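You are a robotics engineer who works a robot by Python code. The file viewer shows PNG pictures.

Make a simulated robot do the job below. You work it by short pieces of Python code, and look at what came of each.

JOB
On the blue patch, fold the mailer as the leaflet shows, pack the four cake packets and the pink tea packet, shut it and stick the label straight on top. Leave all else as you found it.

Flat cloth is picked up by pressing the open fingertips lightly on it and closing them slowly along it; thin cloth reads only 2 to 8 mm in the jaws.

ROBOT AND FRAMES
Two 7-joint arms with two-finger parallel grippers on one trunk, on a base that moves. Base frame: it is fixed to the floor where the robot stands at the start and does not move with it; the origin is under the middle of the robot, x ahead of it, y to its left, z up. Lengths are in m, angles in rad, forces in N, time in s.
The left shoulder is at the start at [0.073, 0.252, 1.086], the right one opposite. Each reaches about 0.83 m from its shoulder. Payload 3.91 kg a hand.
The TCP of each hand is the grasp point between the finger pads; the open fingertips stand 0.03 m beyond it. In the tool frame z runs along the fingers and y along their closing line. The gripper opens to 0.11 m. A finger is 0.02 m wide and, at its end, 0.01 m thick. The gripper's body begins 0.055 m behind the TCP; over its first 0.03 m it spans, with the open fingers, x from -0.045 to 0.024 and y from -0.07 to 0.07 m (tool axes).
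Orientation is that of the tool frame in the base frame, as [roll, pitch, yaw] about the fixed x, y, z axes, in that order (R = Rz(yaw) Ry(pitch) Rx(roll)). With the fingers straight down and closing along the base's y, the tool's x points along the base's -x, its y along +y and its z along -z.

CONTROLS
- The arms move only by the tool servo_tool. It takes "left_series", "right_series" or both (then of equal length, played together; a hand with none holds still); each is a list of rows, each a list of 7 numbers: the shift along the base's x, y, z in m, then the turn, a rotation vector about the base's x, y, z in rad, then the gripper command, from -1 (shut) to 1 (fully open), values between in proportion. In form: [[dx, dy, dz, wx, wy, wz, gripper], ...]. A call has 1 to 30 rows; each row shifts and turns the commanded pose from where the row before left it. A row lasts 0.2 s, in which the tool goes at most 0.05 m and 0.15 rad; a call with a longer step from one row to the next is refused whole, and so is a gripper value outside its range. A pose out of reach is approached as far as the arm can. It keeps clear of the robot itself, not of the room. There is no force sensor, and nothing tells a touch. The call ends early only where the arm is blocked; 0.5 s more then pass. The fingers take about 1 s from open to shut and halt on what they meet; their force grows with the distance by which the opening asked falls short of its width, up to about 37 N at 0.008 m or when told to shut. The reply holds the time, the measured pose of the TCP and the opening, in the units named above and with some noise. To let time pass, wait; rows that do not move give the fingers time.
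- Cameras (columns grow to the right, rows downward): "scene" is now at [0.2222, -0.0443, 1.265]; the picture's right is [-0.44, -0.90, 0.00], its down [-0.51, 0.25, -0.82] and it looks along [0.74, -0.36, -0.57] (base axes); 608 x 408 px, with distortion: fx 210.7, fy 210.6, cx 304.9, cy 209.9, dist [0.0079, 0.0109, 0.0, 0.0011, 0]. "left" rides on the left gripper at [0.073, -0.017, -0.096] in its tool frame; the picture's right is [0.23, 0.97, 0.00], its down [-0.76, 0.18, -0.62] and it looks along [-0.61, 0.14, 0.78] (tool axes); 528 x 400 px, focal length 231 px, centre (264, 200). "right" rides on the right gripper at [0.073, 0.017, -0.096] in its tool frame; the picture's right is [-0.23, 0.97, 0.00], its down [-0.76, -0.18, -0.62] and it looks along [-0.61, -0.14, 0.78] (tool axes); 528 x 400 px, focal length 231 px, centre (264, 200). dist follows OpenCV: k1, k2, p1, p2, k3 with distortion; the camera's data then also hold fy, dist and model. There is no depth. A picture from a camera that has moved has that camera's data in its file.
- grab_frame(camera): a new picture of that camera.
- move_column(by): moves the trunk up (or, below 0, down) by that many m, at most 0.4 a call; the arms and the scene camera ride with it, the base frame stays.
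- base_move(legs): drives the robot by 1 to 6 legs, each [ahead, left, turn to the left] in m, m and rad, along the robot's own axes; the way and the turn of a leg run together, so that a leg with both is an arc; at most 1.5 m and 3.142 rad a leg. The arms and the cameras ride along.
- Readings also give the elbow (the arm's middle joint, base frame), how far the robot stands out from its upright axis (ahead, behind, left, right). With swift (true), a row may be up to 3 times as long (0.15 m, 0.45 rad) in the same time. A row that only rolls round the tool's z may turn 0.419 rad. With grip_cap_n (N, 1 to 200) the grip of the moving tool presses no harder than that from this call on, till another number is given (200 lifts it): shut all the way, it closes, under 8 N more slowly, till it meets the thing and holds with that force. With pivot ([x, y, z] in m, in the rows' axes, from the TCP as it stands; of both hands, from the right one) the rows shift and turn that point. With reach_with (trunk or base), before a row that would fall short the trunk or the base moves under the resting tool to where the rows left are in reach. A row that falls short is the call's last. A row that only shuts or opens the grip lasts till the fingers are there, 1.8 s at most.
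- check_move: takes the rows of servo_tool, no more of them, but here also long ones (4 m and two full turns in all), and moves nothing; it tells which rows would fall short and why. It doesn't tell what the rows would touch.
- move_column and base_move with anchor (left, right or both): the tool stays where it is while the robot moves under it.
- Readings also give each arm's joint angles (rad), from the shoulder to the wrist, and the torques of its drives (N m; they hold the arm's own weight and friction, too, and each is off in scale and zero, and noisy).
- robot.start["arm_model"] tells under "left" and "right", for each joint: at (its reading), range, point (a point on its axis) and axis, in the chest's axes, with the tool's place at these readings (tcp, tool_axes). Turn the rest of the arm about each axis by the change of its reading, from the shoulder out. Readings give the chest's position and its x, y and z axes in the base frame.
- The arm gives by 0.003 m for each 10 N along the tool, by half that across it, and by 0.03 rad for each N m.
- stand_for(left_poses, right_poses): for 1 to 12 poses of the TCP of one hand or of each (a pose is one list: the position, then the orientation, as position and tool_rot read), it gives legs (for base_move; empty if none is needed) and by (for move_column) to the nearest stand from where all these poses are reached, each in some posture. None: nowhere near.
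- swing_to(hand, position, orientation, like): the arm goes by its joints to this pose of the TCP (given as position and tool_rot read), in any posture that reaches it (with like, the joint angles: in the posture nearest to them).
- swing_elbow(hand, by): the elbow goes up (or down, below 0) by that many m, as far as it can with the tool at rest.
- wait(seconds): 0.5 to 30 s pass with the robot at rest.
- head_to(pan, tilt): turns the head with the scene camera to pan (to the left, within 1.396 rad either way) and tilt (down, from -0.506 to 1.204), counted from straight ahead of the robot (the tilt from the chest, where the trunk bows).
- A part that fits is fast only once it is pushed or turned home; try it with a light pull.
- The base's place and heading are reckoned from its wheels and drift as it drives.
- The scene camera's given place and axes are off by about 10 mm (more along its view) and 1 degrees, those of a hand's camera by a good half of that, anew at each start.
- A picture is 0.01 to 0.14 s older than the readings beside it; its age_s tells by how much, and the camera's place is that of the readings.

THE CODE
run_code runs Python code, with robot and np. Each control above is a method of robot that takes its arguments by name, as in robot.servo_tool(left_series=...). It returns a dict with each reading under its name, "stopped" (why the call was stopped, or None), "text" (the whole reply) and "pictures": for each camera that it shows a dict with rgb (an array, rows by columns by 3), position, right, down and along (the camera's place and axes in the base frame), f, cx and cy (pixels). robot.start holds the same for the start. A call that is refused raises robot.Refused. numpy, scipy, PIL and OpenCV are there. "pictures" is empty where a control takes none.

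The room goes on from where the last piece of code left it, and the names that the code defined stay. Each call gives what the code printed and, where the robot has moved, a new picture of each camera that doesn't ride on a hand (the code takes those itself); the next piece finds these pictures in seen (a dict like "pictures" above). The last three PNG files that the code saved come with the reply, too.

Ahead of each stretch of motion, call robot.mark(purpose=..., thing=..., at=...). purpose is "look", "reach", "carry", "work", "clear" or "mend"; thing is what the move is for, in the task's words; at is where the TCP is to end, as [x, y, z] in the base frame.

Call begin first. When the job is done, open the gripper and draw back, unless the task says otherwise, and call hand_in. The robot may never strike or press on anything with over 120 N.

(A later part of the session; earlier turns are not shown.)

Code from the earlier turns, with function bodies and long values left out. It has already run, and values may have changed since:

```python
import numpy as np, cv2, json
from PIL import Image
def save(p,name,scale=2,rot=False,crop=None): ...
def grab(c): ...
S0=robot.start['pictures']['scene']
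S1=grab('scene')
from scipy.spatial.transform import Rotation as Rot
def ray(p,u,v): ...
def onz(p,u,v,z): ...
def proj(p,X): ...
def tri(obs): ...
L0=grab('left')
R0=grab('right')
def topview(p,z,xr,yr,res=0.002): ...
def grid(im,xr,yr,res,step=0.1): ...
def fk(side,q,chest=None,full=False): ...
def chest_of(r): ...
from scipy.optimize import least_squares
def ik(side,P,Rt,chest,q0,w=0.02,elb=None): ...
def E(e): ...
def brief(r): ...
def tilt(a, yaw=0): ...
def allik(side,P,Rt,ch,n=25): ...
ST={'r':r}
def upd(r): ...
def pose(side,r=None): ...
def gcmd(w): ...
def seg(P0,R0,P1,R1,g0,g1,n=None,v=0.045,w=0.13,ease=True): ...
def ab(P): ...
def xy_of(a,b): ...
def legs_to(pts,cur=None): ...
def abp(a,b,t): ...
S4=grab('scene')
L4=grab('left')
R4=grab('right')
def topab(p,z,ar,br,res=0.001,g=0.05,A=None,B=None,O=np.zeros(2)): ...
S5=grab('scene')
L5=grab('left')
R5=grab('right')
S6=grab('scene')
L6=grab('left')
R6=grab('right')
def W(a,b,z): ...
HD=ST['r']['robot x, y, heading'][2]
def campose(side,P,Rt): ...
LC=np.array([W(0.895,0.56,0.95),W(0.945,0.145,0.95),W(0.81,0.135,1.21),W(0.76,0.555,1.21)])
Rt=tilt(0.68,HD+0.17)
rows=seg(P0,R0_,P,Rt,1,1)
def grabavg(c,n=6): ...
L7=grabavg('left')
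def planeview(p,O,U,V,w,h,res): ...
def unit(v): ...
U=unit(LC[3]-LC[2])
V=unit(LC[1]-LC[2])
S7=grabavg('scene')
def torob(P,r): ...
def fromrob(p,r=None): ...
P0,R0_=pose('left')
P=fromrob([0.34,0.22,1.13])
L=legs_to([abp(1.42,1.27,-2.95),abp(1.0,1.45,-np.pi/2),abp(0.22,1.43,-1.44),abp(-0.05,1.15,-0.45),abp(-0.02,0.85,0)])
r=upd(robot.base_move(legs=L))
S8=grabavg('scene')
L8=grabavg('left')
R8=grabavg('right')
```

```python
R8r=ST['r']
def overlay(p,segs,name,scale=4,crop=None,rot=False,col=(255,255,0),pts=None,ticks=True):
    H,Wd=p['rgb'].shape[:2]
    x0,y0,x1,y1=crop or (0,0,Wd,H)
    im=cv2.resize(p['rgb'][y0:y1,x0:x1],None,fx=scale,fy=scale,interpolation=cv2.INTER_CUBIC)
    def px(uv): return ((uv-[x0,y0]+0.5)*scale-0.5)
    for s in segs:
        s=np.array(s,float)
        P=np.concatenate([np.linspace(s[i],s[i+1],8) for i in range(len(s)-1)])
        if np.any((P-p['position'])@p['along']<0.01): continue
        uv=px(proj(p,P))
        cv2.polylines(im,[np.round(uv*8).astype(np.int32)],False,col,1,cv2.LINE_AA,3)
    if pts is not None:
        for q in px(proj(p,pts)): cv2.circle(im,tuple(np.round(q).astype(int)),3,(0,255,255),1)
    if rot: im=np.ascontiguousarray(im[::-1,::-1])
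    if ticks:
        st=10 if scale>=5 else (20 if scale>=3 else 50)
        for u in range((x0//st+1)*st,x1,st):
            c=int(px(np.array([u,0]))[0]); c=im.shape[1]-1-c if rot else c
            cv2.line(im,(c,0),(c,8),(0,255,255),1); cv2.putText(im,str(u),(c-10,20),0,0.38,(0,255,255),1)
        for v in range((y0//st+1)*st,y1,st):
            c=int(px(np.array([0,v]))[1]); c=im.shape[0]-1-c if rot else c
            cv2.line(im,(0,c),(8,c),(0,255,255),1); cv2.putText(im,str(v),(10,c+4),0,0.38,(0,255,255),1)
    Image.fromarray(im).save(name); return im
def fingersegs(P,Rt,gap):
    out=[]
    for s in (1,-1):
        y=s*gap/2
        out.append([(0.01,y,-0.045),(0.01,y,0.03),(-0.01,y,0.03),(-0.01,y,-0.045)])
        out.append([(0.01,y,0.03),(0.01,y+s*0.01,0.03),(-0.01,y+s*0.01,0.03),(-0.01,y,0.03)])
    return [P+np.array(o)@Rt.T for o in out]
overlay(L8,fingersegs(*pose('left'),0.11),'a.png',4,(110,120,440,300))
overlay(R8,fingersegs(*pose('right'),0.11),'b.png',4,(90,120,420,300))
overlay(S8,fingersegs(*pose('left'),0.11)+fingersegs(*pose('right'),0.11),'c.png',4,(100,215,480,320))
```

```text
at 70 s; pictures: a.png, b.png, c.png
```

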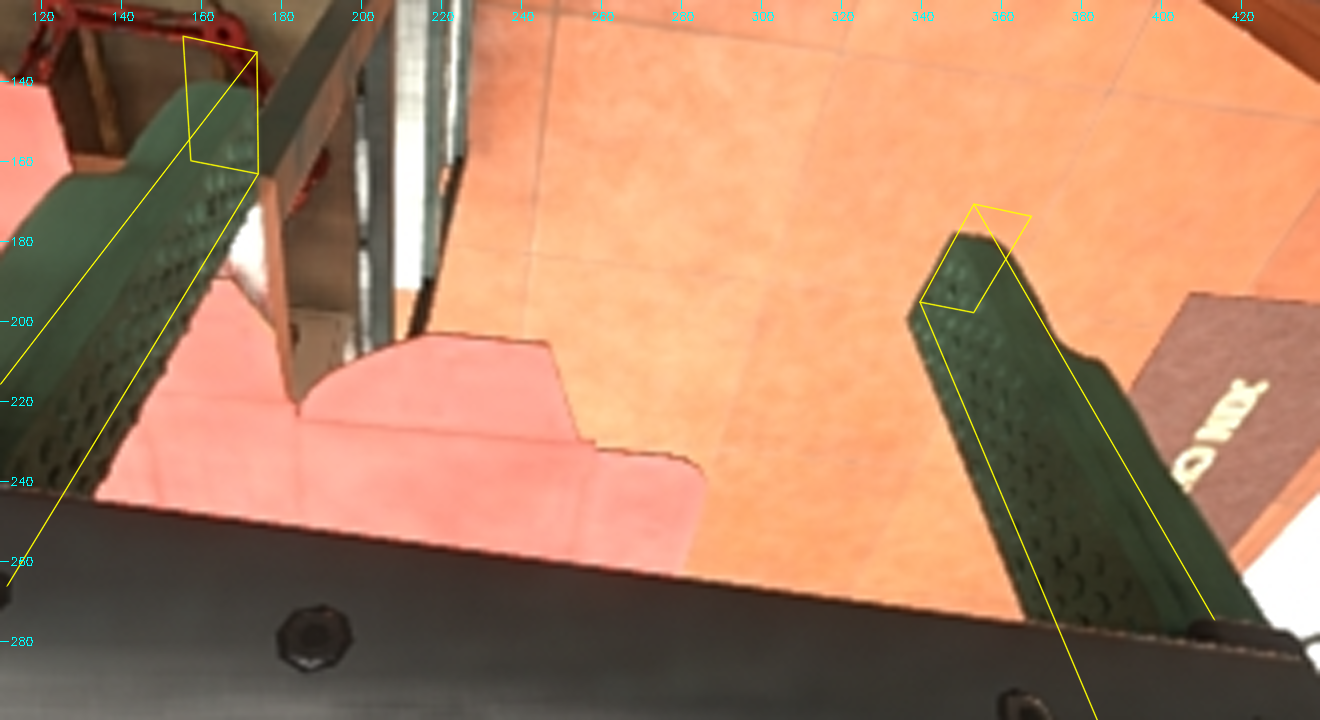

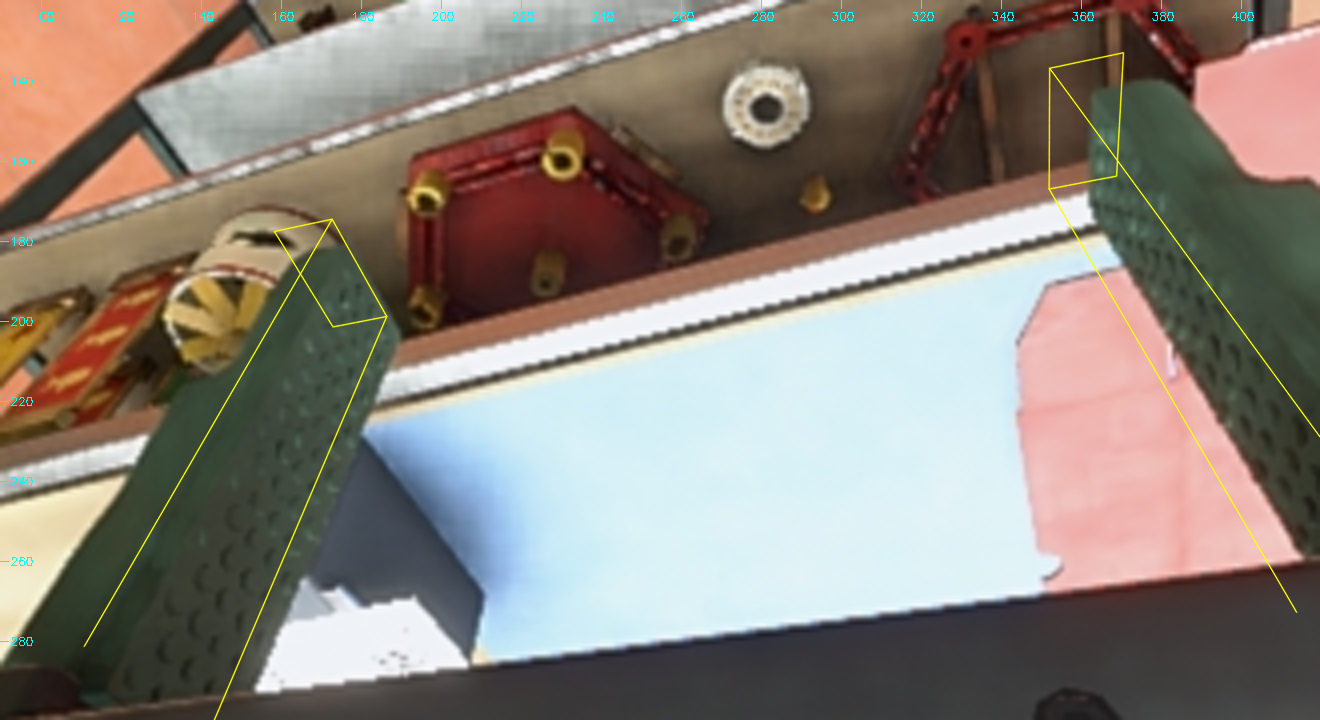

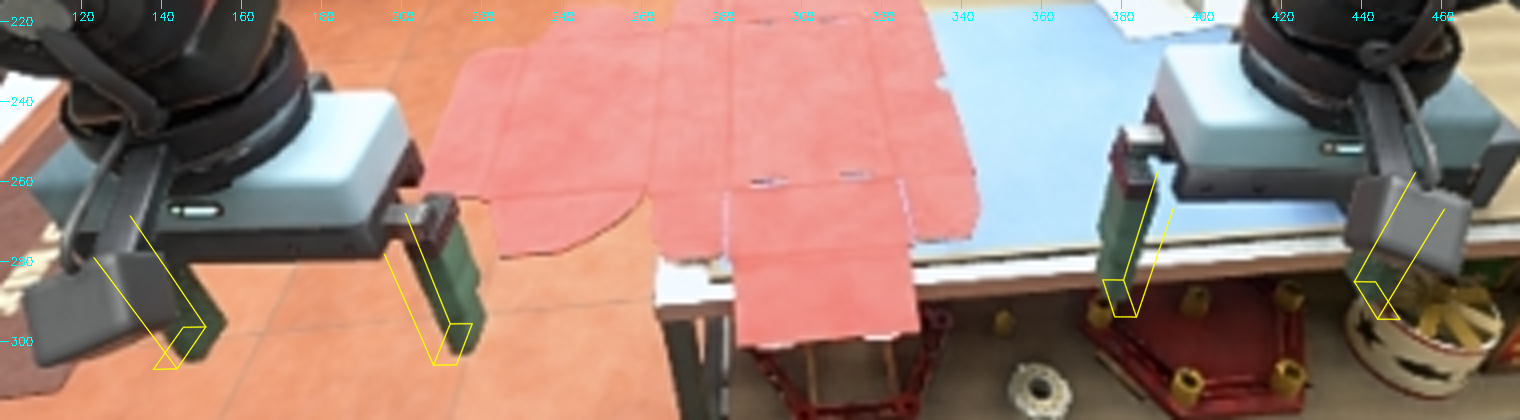

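```python
def warp(p,z,xr,yr,res):
    xs=np.arange(xr[0],xr[1],res); ys=np.arange(yr[0],yr[1],res)
    X,Y=np.meshgrid(xs,ys,indexing='ij'); P=np.stack([X.ravel(),Y.ravel(),np.full(X.size,z)],1)
    uv=proj(p,P); d=(P-p['position'])@p['along']; n=np.linalg.norm(P-p['position'],axis=1)
    H,Wd=p['rgb'].shape[:2]
    ok=(d>0.45*n)&(uv[:,0]>2)&(uv[:,0]<Wd-3)&(uv[:,1]>2)&(uv[:,1]<H-3); uv[~ok]=-10
    im=cv2.remap(p['rgb'],uv[:,0].reshape(X.shape).astype(np.float32),uv[:,1].reshape(X.shape).astype(np.float32),cv2.INTER_CUBIC)
    return im,ok.reshape(X.shape),xs,ys
def floormask(im):
    h=cv2.cvtColor(im,cv2.COLOR_RGB2HSV).astype(int)
    return (h[...,0]>=3)&(h[...,0]<=17)&(h[...,1]>75)&(h[...,2]>125)
def match(p,q,z,res,half,win,srch,maskf,step,thr):
    c=(p['position']+q['position'])/2
    xr=(c[0]-half,c[0]+half);yr=(c[1]-half,c[1]+half)
    a,oa,xs,ys=warp(p,z,xr,yr,res);b,ob,_,_=warp(q,z,xr,yr,res)
    ma=oa&maskf(a);mb=ob&maskf(b)
    def hp(im):
        g=np.log(im.astype(np.float32).mean(2)+5); return cv2.GaussianBlur(g,(0,0),1.0)-cv2.GaussianBlur(g,(0,0),5)
    A,B=hp(a),hp(b); out=[]
    m=win+srch
    for i in range(m,len(xs)-m,step):
        for j in range(m,len(ys)-m,step):
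            if ma[i-win-4:i+win+5,j-win-4:j+win+5].mean()<0.995 or mb[i-win-4:i+win+5,j-win-4:j+win+5].mean()<0.995: continue
            T=A[i-win:i+win+1,j-win:j+win+1]
            gx,gy=np.gradient(T); ev=np.linalg.eigvalsh([[np.sum(gx*gx),np.sum(gx*gy)],[np.sum(gx*gy),np.sum(gy*gy)]])
            if ev[0]<0.25*ev[1]: continue
            C=cv2.matchTemplate(B[i-m:i+m+1,j-m:j+m+1],T,cv2.TM_CCOEFF_NORMED)
            k,l=np.unravel_index(C.argmax(),C.shape)
            if C[k,l]<thr or k in(0,2*srch) or l in (0,2*srch): continue
            dk=0.5*(C[k-1,l]-C[k+1,l])/(C[k-1,l]-2*C[k,l]+C[k+1,l]); dl=0.5*(C[k,l-1]-C[k,l+1])/(C[k,l-1]-2*C[k,l]+C[k,l+1])
            Pa=np.array([xs[i],ys[j],z]);Pb=Pa+res*np.array([k+dk-srch,l+dl-srch,0])
            out.append((proj(p,Pa)[0],proj(q,Pb)[0],C[k,l]))
    return out
FM=[]
for nm,(S,Lq,Rq) in dict(s0=(S0,L0,R0),s1=(S1,L0,R0),s4=(S4,L4,R4),s5=(S5,L5,R5),s6=(S6,L6,R6),s8=(S8,L8,R8)).items():
    for (p,pn),(q,qn) in [((S,'scene'),(Lq,'left')),((S,'scene'),(Rq,'right')),((Lq,'left'),(Rq,'right'))]:
        if nm=='s1' and pn=='left': continue
        o=match(p,q,0.0,0.005,1.6,16,12,floormask,12,0.6)
        print(nm,pn,qn,len(o),end='; ')
        FM+=[(p,pn,q,qn,u,v) for u,v,c in o]
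```

```text
s0 scene left 0; s0 scene right 107; s0 left right 0; s1 scene left 104; s1 scene right 0; s4 scene left 68; s4 scene right 0; s4 left right 0; s5 scene left 85; s5 scene right 58; s5 left right 2; s6 scene left 51; s6 scene right 224; s6 left right 72; s8 scene left 72; s8 scene right 2; s8 left right 2;
at 70 s; pictures: none, as the robot has not moved
```

```python
overlay(S8,[],'a.png',9,(195,190,355,310))
overlay(L8,[],'b.png',5,(0,110,300,260))
overlay(R8,[],'c.png',7,(330,95,528,270))
```

```text
at 70 s; pictures: a.png, b.png, c.png
```

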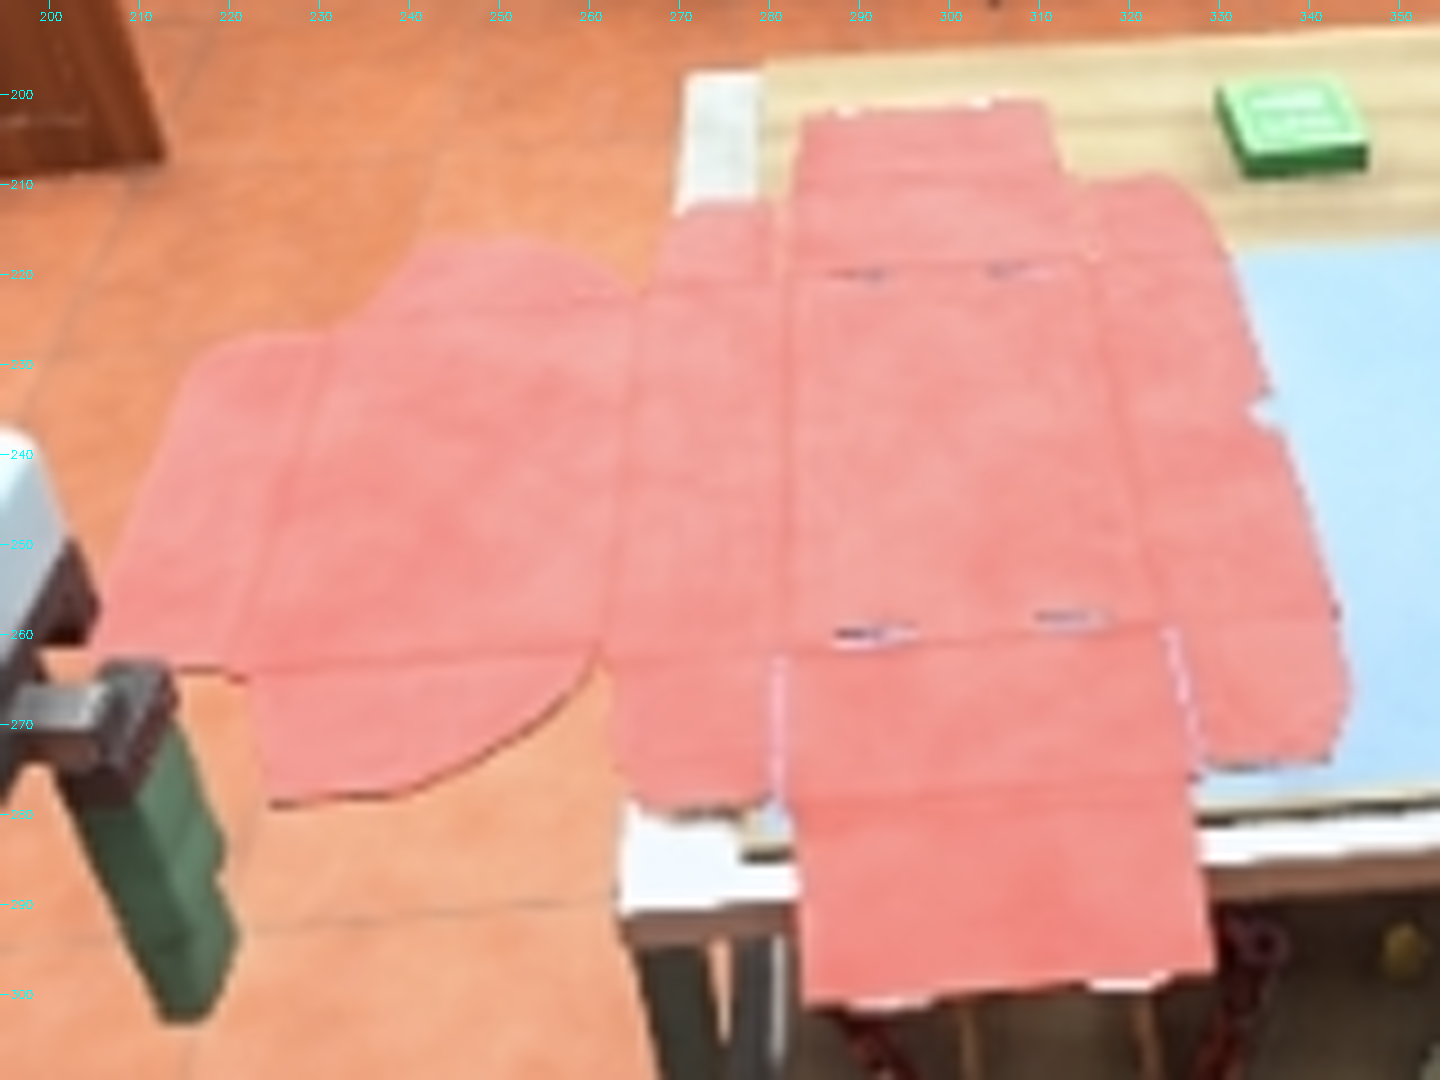

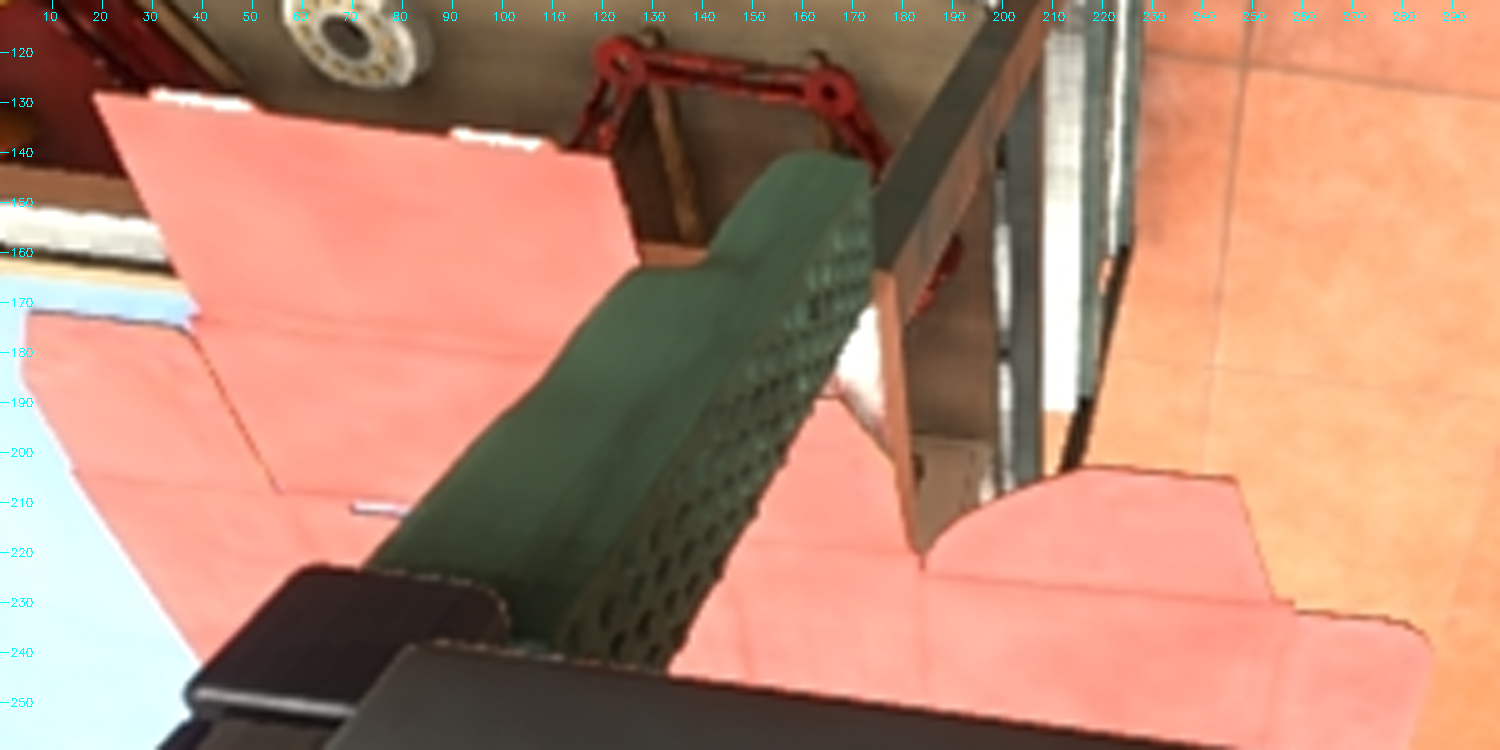

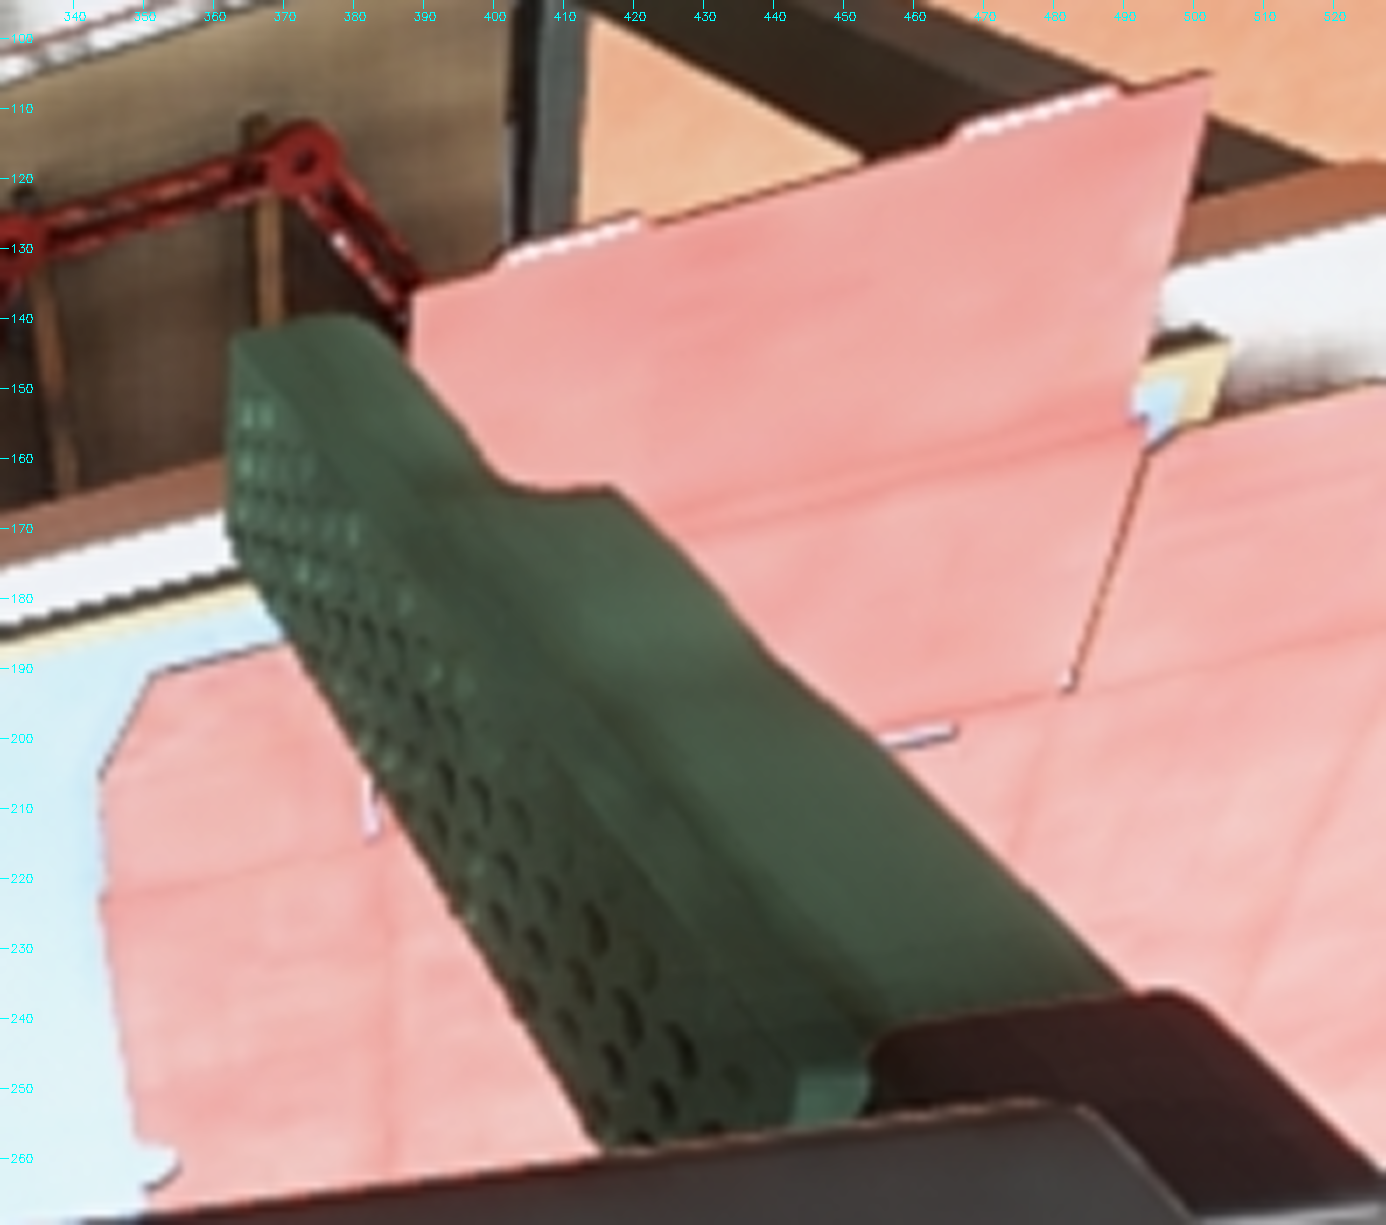

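```python
i1=overlay(S8,[],'a.png',8,(130,280,170,315));i2=overlay(S8,[],'a.png',8,(360,265,400,300));i3=overlay(S8,[],'a.png',8,(425,265,465,300))
Image.fromarray(np.hstack([i1,i2,i3])).save('a.png')
j=[overlay(L8,[],'b.png',8,(145,135,185,175)),overlay(L8,[],'b.png',8,(330,170,370,210)),overlay(R8,[],'b.png',8,(160,175,200,215)),overlay(R8,[],'b.png',8,(352,137,392,177))]
Image.fromarray(np.hstack(j)).save('b.png')
```

```text
at 70 s; pictures: a.png, b.png
```

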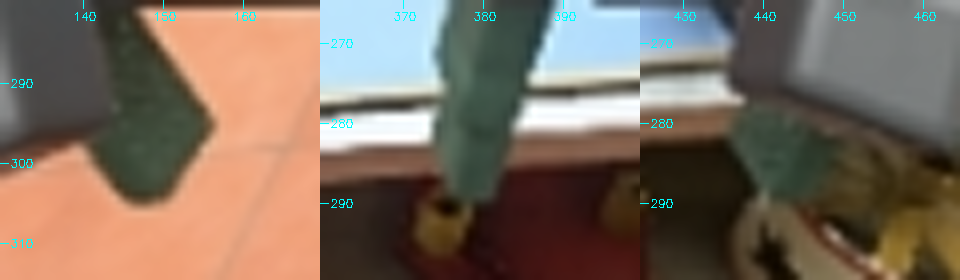

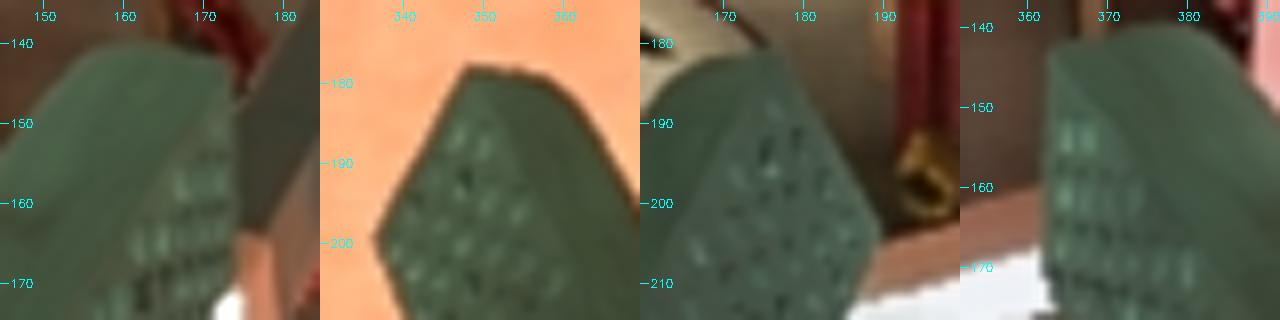

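```python
CAL={c:np.zeros(6) for c in ('scene','left','right')}
def fix(p,c,cal=None):
    d=(cal or CAL)[c]
    M=np.stack([p['right'],p['down'],p['along']],1).astype(float)
    U_,_,Vt=np.linalg.svd(M); M=U_@Vt
    q=dict(p); q['position']=np.array(p['position'])+M@d[:3]
    M2=M@Rot.from_rotvec(d[3:]).as_matrix(); q['right'],q['down'],q['along']=M2.T
    return q
def cr(X,Y,s,x0,y0): return (x0+(X+0.5)/s-0.5,y0+(Y+0.5)/s-0.5)
s_=lambda X,Y:(S8,'scene',cr(X,Y,9,195,190)); l_=lambda X,Y:(L8,'left',cr(X,Y,5,0,110)); r_=lambda X,Y:(R8,'right',cr(X,Y,7,330,95))
NF=[[s_(1216,972),l_(93,93),r_(412,293)],[s_(803,1003),l_(611,159),r_(1212,74)],[s_(1330,760),l_(27,312),r_(153,676)],[s_(1353,700),l_(20,373),r_(101,776)],
    [s_(1171,627),l_(284,494),r_(371,838)],[s_(781,654),r_(1068,690)],[s_(271,805),l_(1236,480)],[s_(597,650),l_(922,567)],[s_(742,849),r_(1231,343)],[s_(1249,410),r_(181,1166)]]
PL,RL=pose('left');PR,RR=pose('right')
FT=[(L8,'left',PL,RL,1,-1,(173.0,142.0)),(L8,'left',PL,RL,-1,-1,(174,165.5)),(L8,'left',PL,RL,1,1,(347.8,177.6)),(L8,'left',PL,RL,-1,1,(336,199.7)),
    (R8,'right',PR,RR,1,-1,(176.5,181)),(R8,'right',PR,RR,-1,-1,(190,203.2)),(R8,'right',PR,RR,1,1,(362.7,142.3)),(R8,'right',PR,RR,-1,1,(361.6,171)),
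    (S8,'scene',PL,RL,-1,1,(156.6,295.4)),(S8,'scene',PL,RL,1,1,(150.5,305)),(S8,'scene',PL,RL,1,-1,(212.7,303.2)),(S8,'scene',PR,RR,1,1,(381,289.8)),(S8,'scene',PR,RR,-1,-1,(435.5,281.2)),(S8,'scene',PR,RR,1,-1,(440.5,289.6))]
def normxy(p,uv):
    uv=np.array(uv,float).reshape(-1,1,2)
    if p.get('dist') is not None:
        K=np.array([[p['f'],0,p['cx']],[0,p.get('fy',p['f']),p['cy']],[0,0,1.]]); return cv2.undistortPoints(uv,K,np.array(p['dist'],float))[:,0]
    return (uv[:,0]-[p['cx'],p['cy']])/p['f']
def onzs(p,uv,z):
    n=normxy(p,uv); d=n[:,:1]*p['right']+n[:,1:]*p['down']+p['along']
    return p['position']+d*((z-p['position'][2])/d[:,2:])
G={}
for p,pn,q,qn,u,v in FM: G.setdefault((id(p),id(q)),[p,pn,q,qn,[],[]]); G[(id(p),id(q))][4].append(u); G[(id(p),id(q))][5].append(v)
def trip(obs,cal=None): return tri([(fix(p,c,cal),*uv) for p,c,uv in obs])[0]
def calres(x,parts=False):
    cal={'scene':x[:6],'left':x[6:12],'right':x[12:18]}; hw,tz=x[18:20]
    f=[];n=[];t=[]
    for p,pn,q,qn,u,v in G.values():
        P=onzs(fix(p,pn,cal),u,0.0); f.append(((proj(fix(q,qn,cal),P)-np.array(v))*min(1,np.sqrt(12/len(u)))/0.5).ravel())
    for obs in NF:
        X=trip(obs,cal)
        for p,c,uv in obs: n.append((proj(fix(p,c,cal),X)[0]-uv)/0.5)
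    for p,c,P,Rt,sx,sy,uv in FT: t.append((proj(fix(p,c,cal),P+Rt@np.array([sx*hw,sy*0.055,tz]))[0]-uv)/0.7)
    pr=np.concatenate([x[:3]/0.01,x[3:6]/0.015,x[6:9]/0.004,x[9:12]/0.009,x[12:15]/0.004,x[15:18]/0.009,[(hw-0.009)/0.001,(tz-0.03)/0.001]])
    o=[np.concatenate(f),np.concatenate(n),np.concatenate(t),pr]
    return o if parts else np.concatenate(o)
x0=np.r_[np.zeros(18),0.009,0.03]
sol=least_squares(calres,x0,loss='soft_l1',x_scale=0.01)
x=sol.x;print(x[:6],x[6:12],x[12:18],x[18:],sep='\n'); print([np.sqrt(np.mean(o**2)).round(2) for o in calres(x,True)]); print(calres(x,True)[2].round(1))
print('sd',np.sqrt(np.diag(np.linalg.inv(sol.jac.T@sol.jac))))
CAL={'scene':x[:6],'left':x[6:12],'right':x[12:18]}
for obs in NF: print(torob(trip(obs),R8r))
```

```text
[-0.0029 -0.0052 -0.0087 -0.0162  0.0037  0.0074]
[ 0.0006 -0.0048 -0.0003 -0.0036  0.0002  0.0089]
[-0.0017 -0.0029  0.0032  0.0048 -0.015  -0.0035]
[0.0092 0.0302]
[np.float64(0.52), np.float64(0.31), np.float64(1.83), np.float64(0.7)]
[-0.8  0.2 -1.3  5.6  4.6 -0.4  4.1 -0.4  2.2 -1.   0.8 -0.7 -2.1  0.5
 -1.4 -0.2 -0.5 -0.8 -0.4 -1.1 -0.5 -0.5  2.1 -0.1  0.1  0.3  0.2  0.1]
sd [0.001  0.0011 0.001  0.0012 0.0017 0.001  0.0006 0.0007 0.0011 0.0013
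 0.0014 0.001  0.0006 0.0007 0.0011 0.0012 0.0017 0.0012 0.0002 0.001 ]
[ 0.4364 -0.0632  0.9427]
[0.4268 0.0588 0.9429]
[ 0.5125 -0.1084  0.9418]
[ 0.537  -0.1199  0.9419]
[ 0.5714 -0.0605  0.9405]
[0.5578 0.0763 0.9428]
[0.4994 0.2366 0.9404]
[0.5582 0.1401 0.9443]
[0.4813 0.0823 0.9399]
[ 0.6853 -0.1019  0.9398]
at 70 s; pictures: none, as the robot has not moved
```

```python
FT[1]=(L8,'left',PL,RL,-1,-1,(174,169))
sol=least_squares(calres,x,x_scale=0.01)
x=sol.x;print(x[:6],x[6:12],x[12:18],x[18:],sep='\n'); o=calres(x,True); print([np.sqrt(np.mean(k**2)).round(2) for k in o]); print(o[2].round(1)); print(o[1].round(1))
CAL={'scene':x[:6],'left':x[6:12],'right':x[12:18]}
for obs in NF: print(torob(trip(obs),R8r))
for p,s in ((L8,'left'),(R8,'right'),(L6,None)):
    if s:
        P,Rt=pose(s); print(Rt.T@(p['position']-P),Rt.T@p['right'],Rt.T@p['along'],p['f'])
```

```text
[-0.0013 -0.0045 -0.0092 -0.0148  0.0011  0.0083]
[ 0.0009 -0.0053 -0.0012 -0.0056  0.0023  0.0085]
[-0.0022 -0.0034  0.0039  0.0038 -0.0127 -0.0034]
[0.0093 0.0307]
[np.float64(0.52), np.float64(0.33), np.float64(1.01), np.float64(0.72)]
[-1.2  0.6 -1.8  1.   2.  -0.2  1.7 -0.4  2.  -1.2  0.8 -0.6 -1.4  0.2
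 -0.8 -0.2 -0.1 -0.9 -0.  -1.1 -0.5 -0.5  1.8 -0.  -0.1  0.3 -0.   0.2]
[ 0.1  0.1  0.1 -0.3  0.3  0.5 -0.2  0.5 -0.4  0.3 -0.2  0.7 -0.   0.1
 -0.  -0.  -0.   0.3 -0.   0.1 -0.2  0.6 -0.2 -0.4 -0.4 -0.1 -0.3 -0.9
 -0.3  0.6 -0.   0.2  0.   0.4 -0.  -0.1 -0.  -0.1  0.1  0.5  0.1  0.9
 -0.   0.3  0.1  0.5 -0.   0.1 -0.   0.3]
[ 0.4368 -0.0631  0.9421]
[0.427  0.0591 0.9423]
[ 0.513  -0.1082  0.9413]
[ 0.5375 -0.1197  0.9415]
[ 0.572  -0.0602  0.9401]
[0.5579 0.0767 0.9428]
[0.5008 0.2378 0.9388]
[0.5593 0.1409 0.9434]
[0.4814 0.0825 0.9398]
[ 0.6857 -0.1015  0.9397]
[ 0.0715 -0.0173 -0.0955] [ 0.2272  0.9738 -0.0014] [-0.6069  0.1428  0.7819] 230.7
[ 0.0727  0.0188 -0.0939] [-0.2266  0.974  -0.    ] [-0.6059 -0.141   0.783 ] 230.7
at 70 s; pictures: none, as the robot has not moved
```

```python
rr=robot.grab_frame(camera='left'); print([k for k in rr.keys()]); 
for s in ('left','right'): print(rr.get(s+'_position'),R8r[s+'_position'],rr.get(s+'_tool_rot'),R8r[s+'_tool_rot'])
print(rr['pictures']['left']['position'],L8['position'])
```

```text
['stopped', 'text', 'taken', 'pictures']
None [0.7209, 0.8572, 1.1325] None [3.141, -0.007, 2.665]
None [0.546, 0.4682, 1.1303] None [-3.141, -0.006, 2.658]
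[0.65   0.8743 1.2285] [0.65   0.8743 1.2285]
at 70 s; pictures: none, as the robot has not moved
```

```python
def camM(p):
    M=np.stack([p['right'],p['down'],p['along']],1).astype(float); U_,_,Vt=np.linalg.svd(M); return U_@Vt
MOUNT={}
for s,p in (('left',L0),('right',R0)):
    P,Rt=pose(s,robot.start); MOUNT[s]=(Rt.T@(p['position']-P),Rt.T@camM(p)); print(s,MOUNT[s])
# symmetric mean
Sm=np.diag([1,-1,1.]); t=(MOUNT['left'][0]+Sm@MOUNT['right'][0])/2
Ml=Rot.from_matrix([MOUNT['left'][1],Sm@MOUNT['right'][1]@np.diag([-1,1,1.])]).mean().as_matrix()
print(t,Ml)
def toolpose(s,p):
    t,M=MOUNT[s]; Rt=camM(p)@M.T; return np.array(p['position'])-Rt@t,Rt
for s,p in (('left',L8),('right',R8)):
    P,Rt=toolpose(s,p); print(P,Rot.from_matrix(Rt).as_euler('xyz'),R8r[s+'_position'],R8r[s+'_tool_rot'],fk(s,R8r[s+'_joint angles'],chest_of(R8r))[0])
```

```text
left (array([ 0.0714, -0.0168, -0.0965]), array([[ 0.2265, -0.7619, -0.6068],
       [ 0.974 ,  0.1759,  0.1427],
       [-0.002 , -0.6234,  0.7819]]))
right (array([ 0.0715,  0.0183, -0.0959]), array([[-0.2286, -0.7603, -0.608 ],
       [ 0.9735, -0.1789, -0.1422],
       [-0.0007, -0.6244,  0.7811]]))
[ 0.0715 -0.0175 -0.0962] [[ 0.2275 -0.7611 -0.6074]
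 [ 0.9738  0.1774  0.1425]
 [-0.0007 -0.6239  0.7815]]
[0.7206 0.8568 1.1316] [ 3.1415 -0.0068  2.6657] [0.7209, 0.8572, 1.1325] [3.141, -0.007, 2.665] [0.7199 0.8562 1.132 ]
[0.545  0.4694 1.1281] [-3.1411 -0.009   2.6599] [0.546, 0.4682, 1.1303] [-3.141, -0.006, 2.658] [0.5455 0.4681 1.1303]
at 70 s; pictures: none, as the robot has not moved
```

```python
Ml=camM(dict(right=[0.2275,0.9738,0],down=[-0.7608,0.1777,-0.6241],along=[-0.6077,0.142,0.7813]))
MOUNT={'left':(np.array([0.072,-0.0173,-0.096]),Ml),'right':(np.array([0.072,0.0173,-0.096]),Sm@Ml@np.diag([-1,1,1.]))}
PL2,RL2=toolpose('left',L8);PR2,RR2=toolpose('right',R8)
FT=[(p,c,*((PL2,RL2) if P is PL else (PR2,RR2)),sx,sy,uv) for p,c,P,Rt,sx,sy,uv in FT]
sol=least_squares(calres,x,x_scale=0.01)
x=sol.x;print(x[:6],x[6:12],x[12:18],x[18:],sep='\n'); o=calres(x,True); print([np.sqrt(np.mean(k**2)).round(2) for k in o]); print(o[2].round(1))
CAL={'scene':x[:6],'left':x[6:12],'right':x[12:18]}
X=np.array([trip(o) for o in NF]); print(X[:,2])
S8c=fix(S8,'scene');L8c=fix(L8,'left');R8c=fix(R8,'right')
ZT=0.940
e1=onz(S8c,*cr(742,849,9,195,190),ZT); e2=onz(S8c,1478/2.5,653/2.5,ZT); e3=onz(S8c,*cr(764,62,9,195,190),ZT)
print(e1,e2,e3,np.arctan2(*(e1-e2)[1::-1])-np.pi/2,np.arctan2(*(e3-e1)[1::-1]))
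th=np.arctan2(*(e1-e2)[1::-1])-np.pi/2
TA=np.array([np.cos(th),np.sin(th)]);TB=np.array([-np.sin(th),np.cos(th)]);TO=e1[:2]
Image.fromarray(topab(S8c,0.9415,(-0.1,0.5),(-0.55,0.3),0.0006,0.05,TA,TB,TO)).save('t0.png')
d=np.array(R8r['robot x, y, heading'][:2])-TO; print('robot in table',d@TA,d@TB,R8r['robot x, y, heading'][2]-th)
```

```text
[-0.0027 -0.0031 -0.0082 -0.0149  0.0031  0.01  ]
[ 0.0011 -0.0054 -0.0002 -0.0052  0.0012  0.0107]
[-0.0006 -0.0056  0.0046  0.0035 -0.0143 -0.0012]
[0.0093 0.0306]
[np.float64(0.53), np.float64(0.45), np.float64(1.23), np.float64(0.79)]
[-1.7  1.1 -2.1  1.4  2.4 -0.1  2.1 -0.1  2.2 -1.2  1.1 -0.7 -1.7 -0.5
 -1.  -0.9 -0.2 -1.2 -0.1 -1.5 -0.2 -1.   1.3  0.5 -0.7  0.6 -0.5  0.6]
[0.9418 0.9418 0.941  0.9411 0.9397 0.942  0.9389 0.9433 0.939  0.939 ]
[0.7816 0.6645 0.94  ] [ 0.4153 -0.2078  0.94  ] [1.2183 0.4768 0.94  ] -0.397625206525682 -0.4060474461033695
robot in table -0.48593985971819303 -0.041549884198962696 -0.08537479347431798
at 70 s; pictures: t0.png
```

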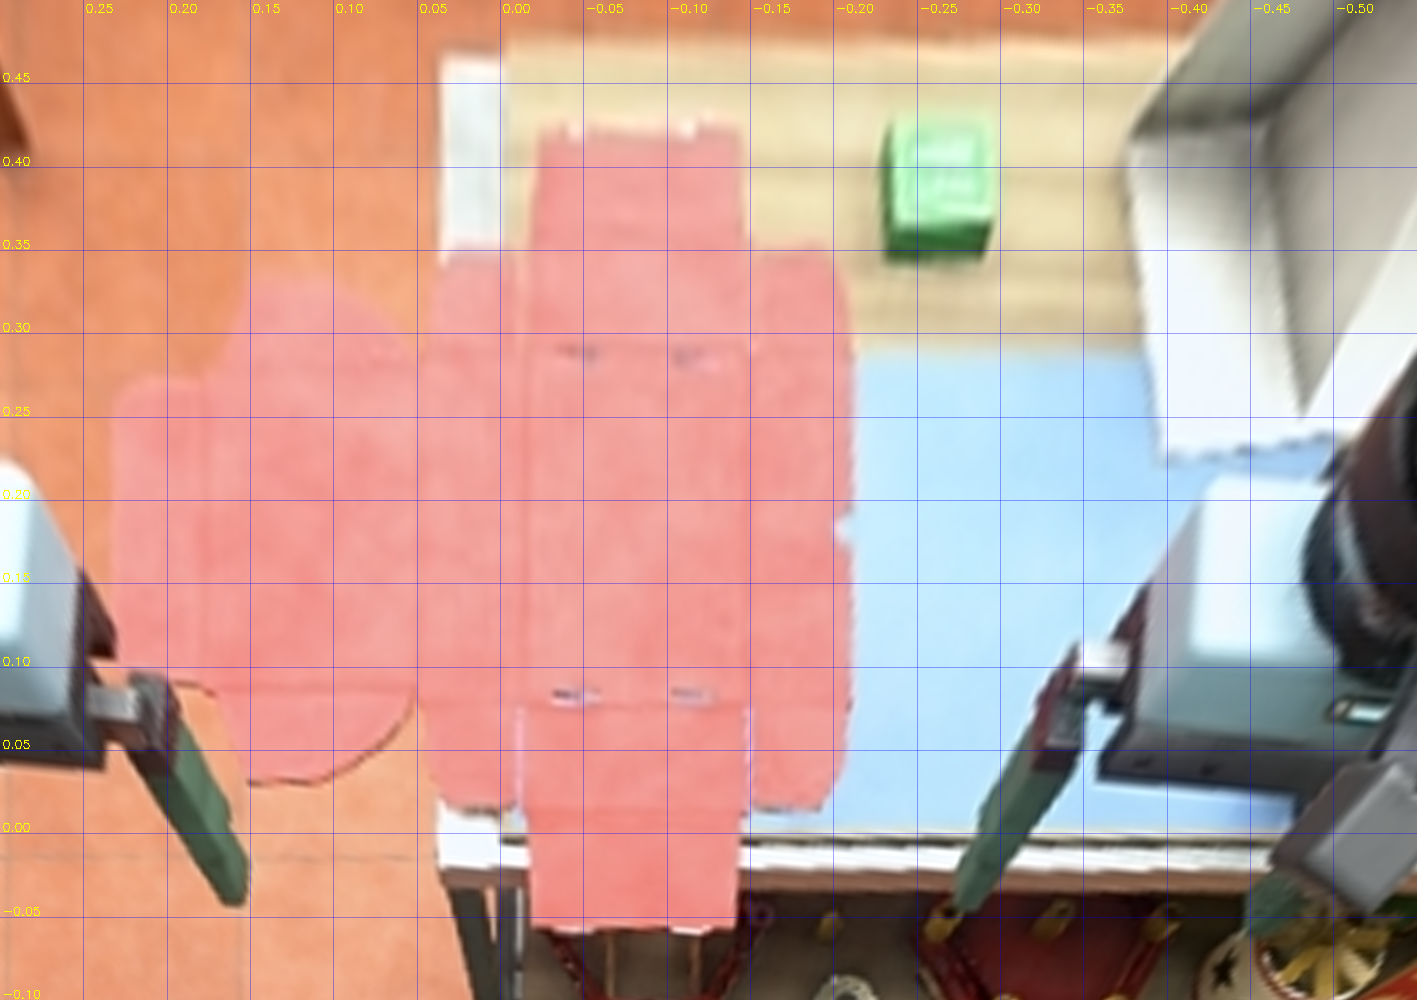

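```python
def onplane(p,uv,P0,n):
    o,d=ray(p,*uv); return o+d*((P0-o)@n)/(d@n)
for XY in [(233,337),(340,314),(385,335),(500,475),(530,492),(610,487),(700,570),(780,662),(880,735),(1130,992),(1170,992),(880,1035),(1080,1105)]:
    print((RR2.T@(onplane(R8c,cr(*XY,7,330,95),PR2+RR2[:,0]*0.0095,RR2[:,0])-PR2)).round(4),end=' ')
# camera housing of the left hand, by the scene camera and the mirror image on the right
ims=[topab(p,0.9415,(-0.08,0.22),(-0.23,0.25),0.00035,0.02,TA,TB,TO) for p in (L8c,R8c)]
Image.fromarray(ims[0]).save('t0.png');Image.fromarray(ims[1]).save('t1.png')
```

```text
[0.0095 0.0552 0.029 ] [0.0095 0.0632 0.0291] [0.0095 0.0647 0.0245] [0.0095 0.0639 0.0038] [0.0095 0.0646 0.0013] [0.0095 0.0688 0.0003] [ 0.0095  0.0691 -0.0094] [ 0.0095  0.0685 -0.0183] [ 0.0095  0.0696 -0.0248] [ 0.0095  0.0691 -0.042 ] [ 0.0095  0.0704 -0.0422] [ 0.0095  0.0594 -0.0424] [ 0.0095  0.064  -0.0469]
at 70 s; pictures: t0.png, t1.png
```

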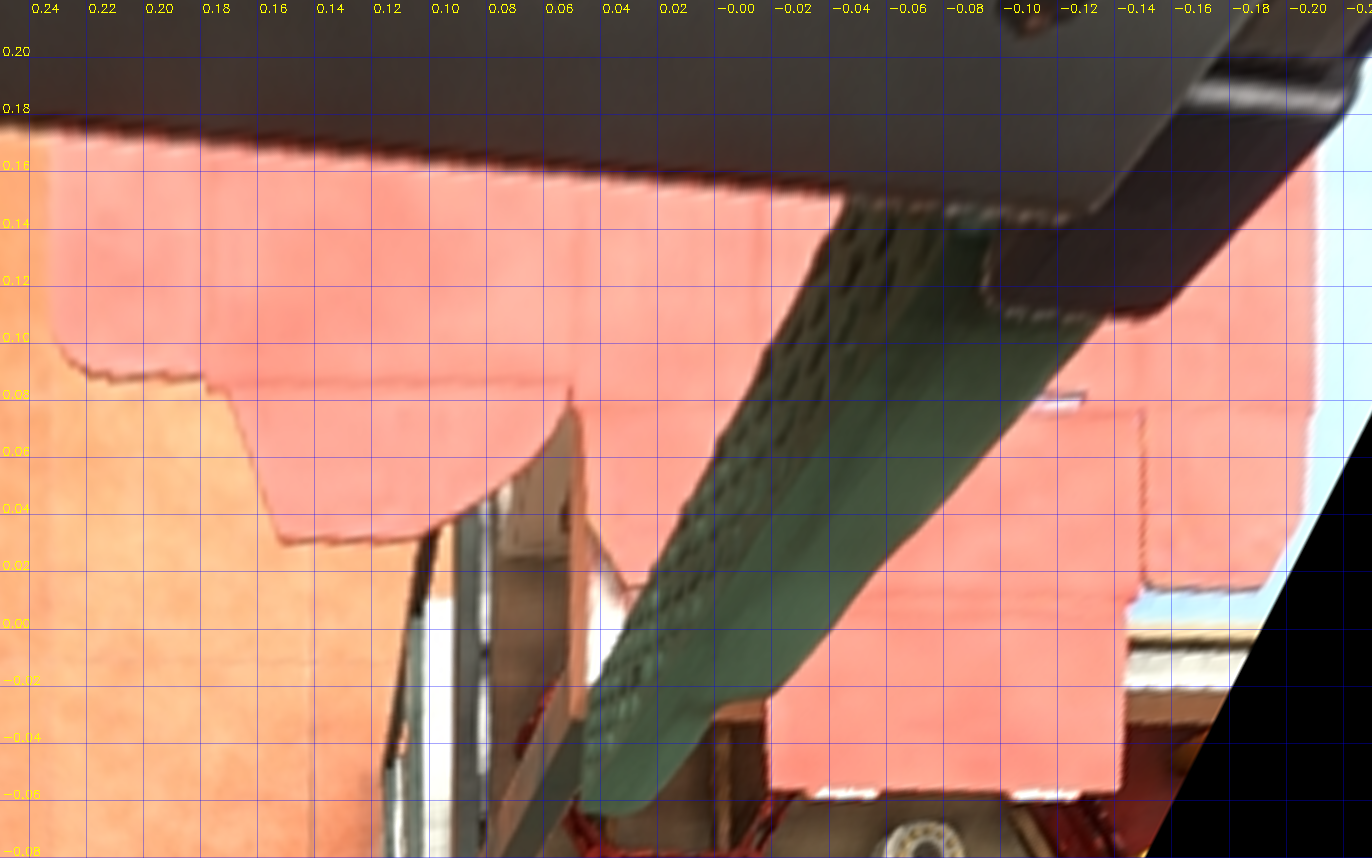

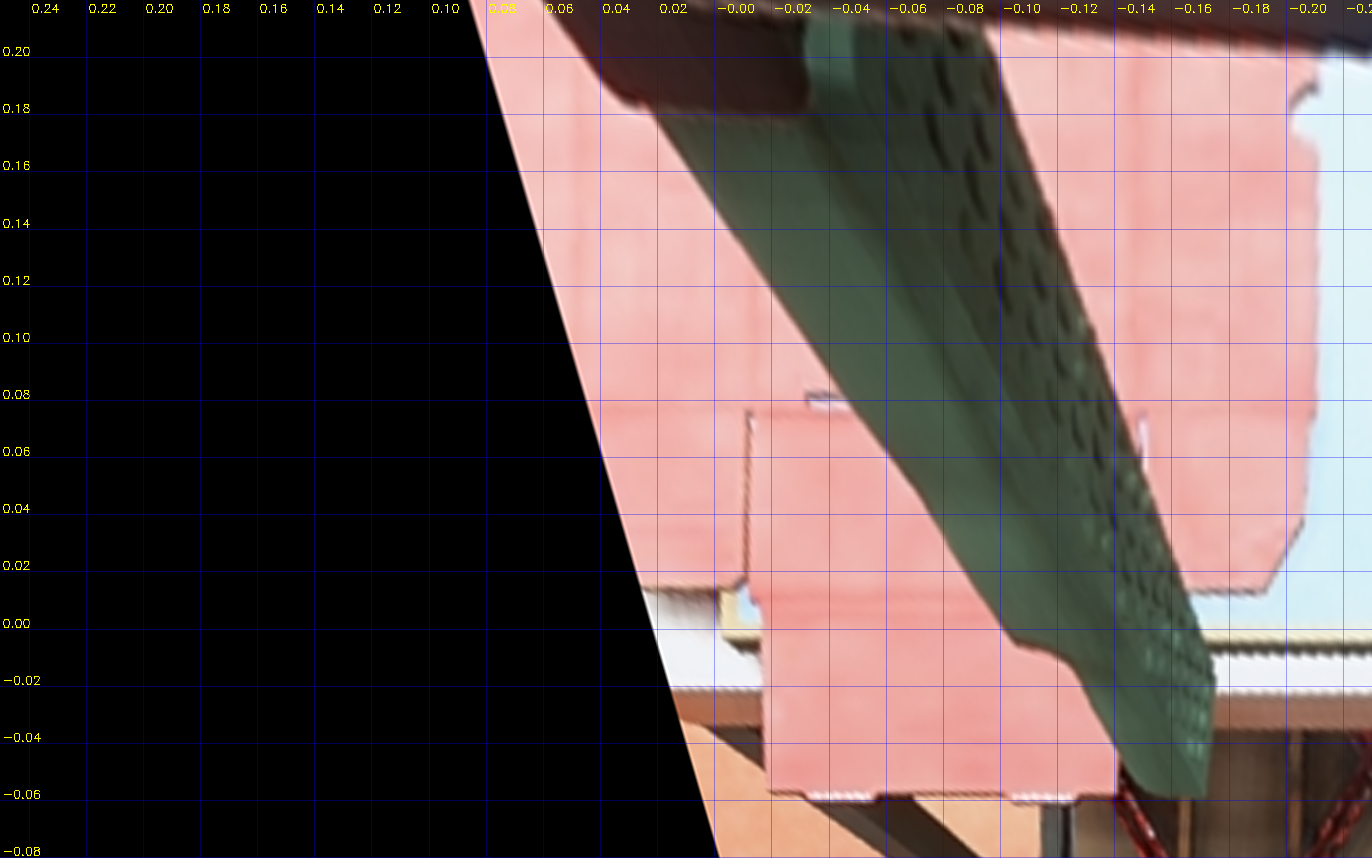

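```python
T={'O':np.array([*TO,0.940]),'th':th}
def TR(): return Rot.from_euler('z',T['th']).as_matrix()
def t2w(p): return T['O']+np.array(p,float)@TR().T
def w2t(p): return (np.array(p,float)-T['O'])@TR()
robot.mark(purpose="reach",thing="mailer blank",at=list(map(float,t2w([0.17,-0.09,0.05]))))
tgt=t2w([-0.42,-0.125,0])
L=legs_to([(tgt[0],tgt[1],T['th'])]);print(L)
r=upd(robot.base_move(legs=L))
r=upd(robot.move_column(by=-0.08));brief(r)
r=upd(robot.head_to(pan=0.0,tilt=0.85))
def shot(c,n=4): return fix(grabavg(c,n),c)
S9=shot('scene');print(S9['position'],S9['along'],w2t(S9['position']))
Image.fromarray(topab(S9,0.9415,(-0.1,0.5),(-0.55,0.3),0.0006,0.05,TA,TB,TO)).save('t0.png')
```

```text
[[0.06946207087773443, -0.08058462070443602, 0.08537479347431809]]
stopped: None clock 73.7
left [0.7439, 0.7922, 1.0533] [-3.142, -0.006, 2.753] gap 0.1101 elb [0.7923, 1.0653, 1.1086] q [1.623, 0.888, -0.881, 2.389, -1.415, 2.011, -1.676]
right [0.6043, 0.3892, 1.0512] [3.14, -0.005, 2.744] gap 0.1099 elb [0.4439, 0.1589, 1.1101] q [1.677, 0.801, -0.965, 2.293, -1.468, 1.993, -1.686]
base [0.3452, 0.7145, -0.39] out [0.41, 0.28, 0.572, 0.55] chest [0.3814, 0.698, 1.1774] [0.8476, -0.3515, -0.3976] trunk [-0.431, 0.083] head [0.0, 0.6]
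[0.5188 0.6444 1.34  ] [ 0.5983 -0.2508 -0.761 ] [-0.2346 -0.1203  0.4   ]
at 75 s; pictures: scene, t0.png
```

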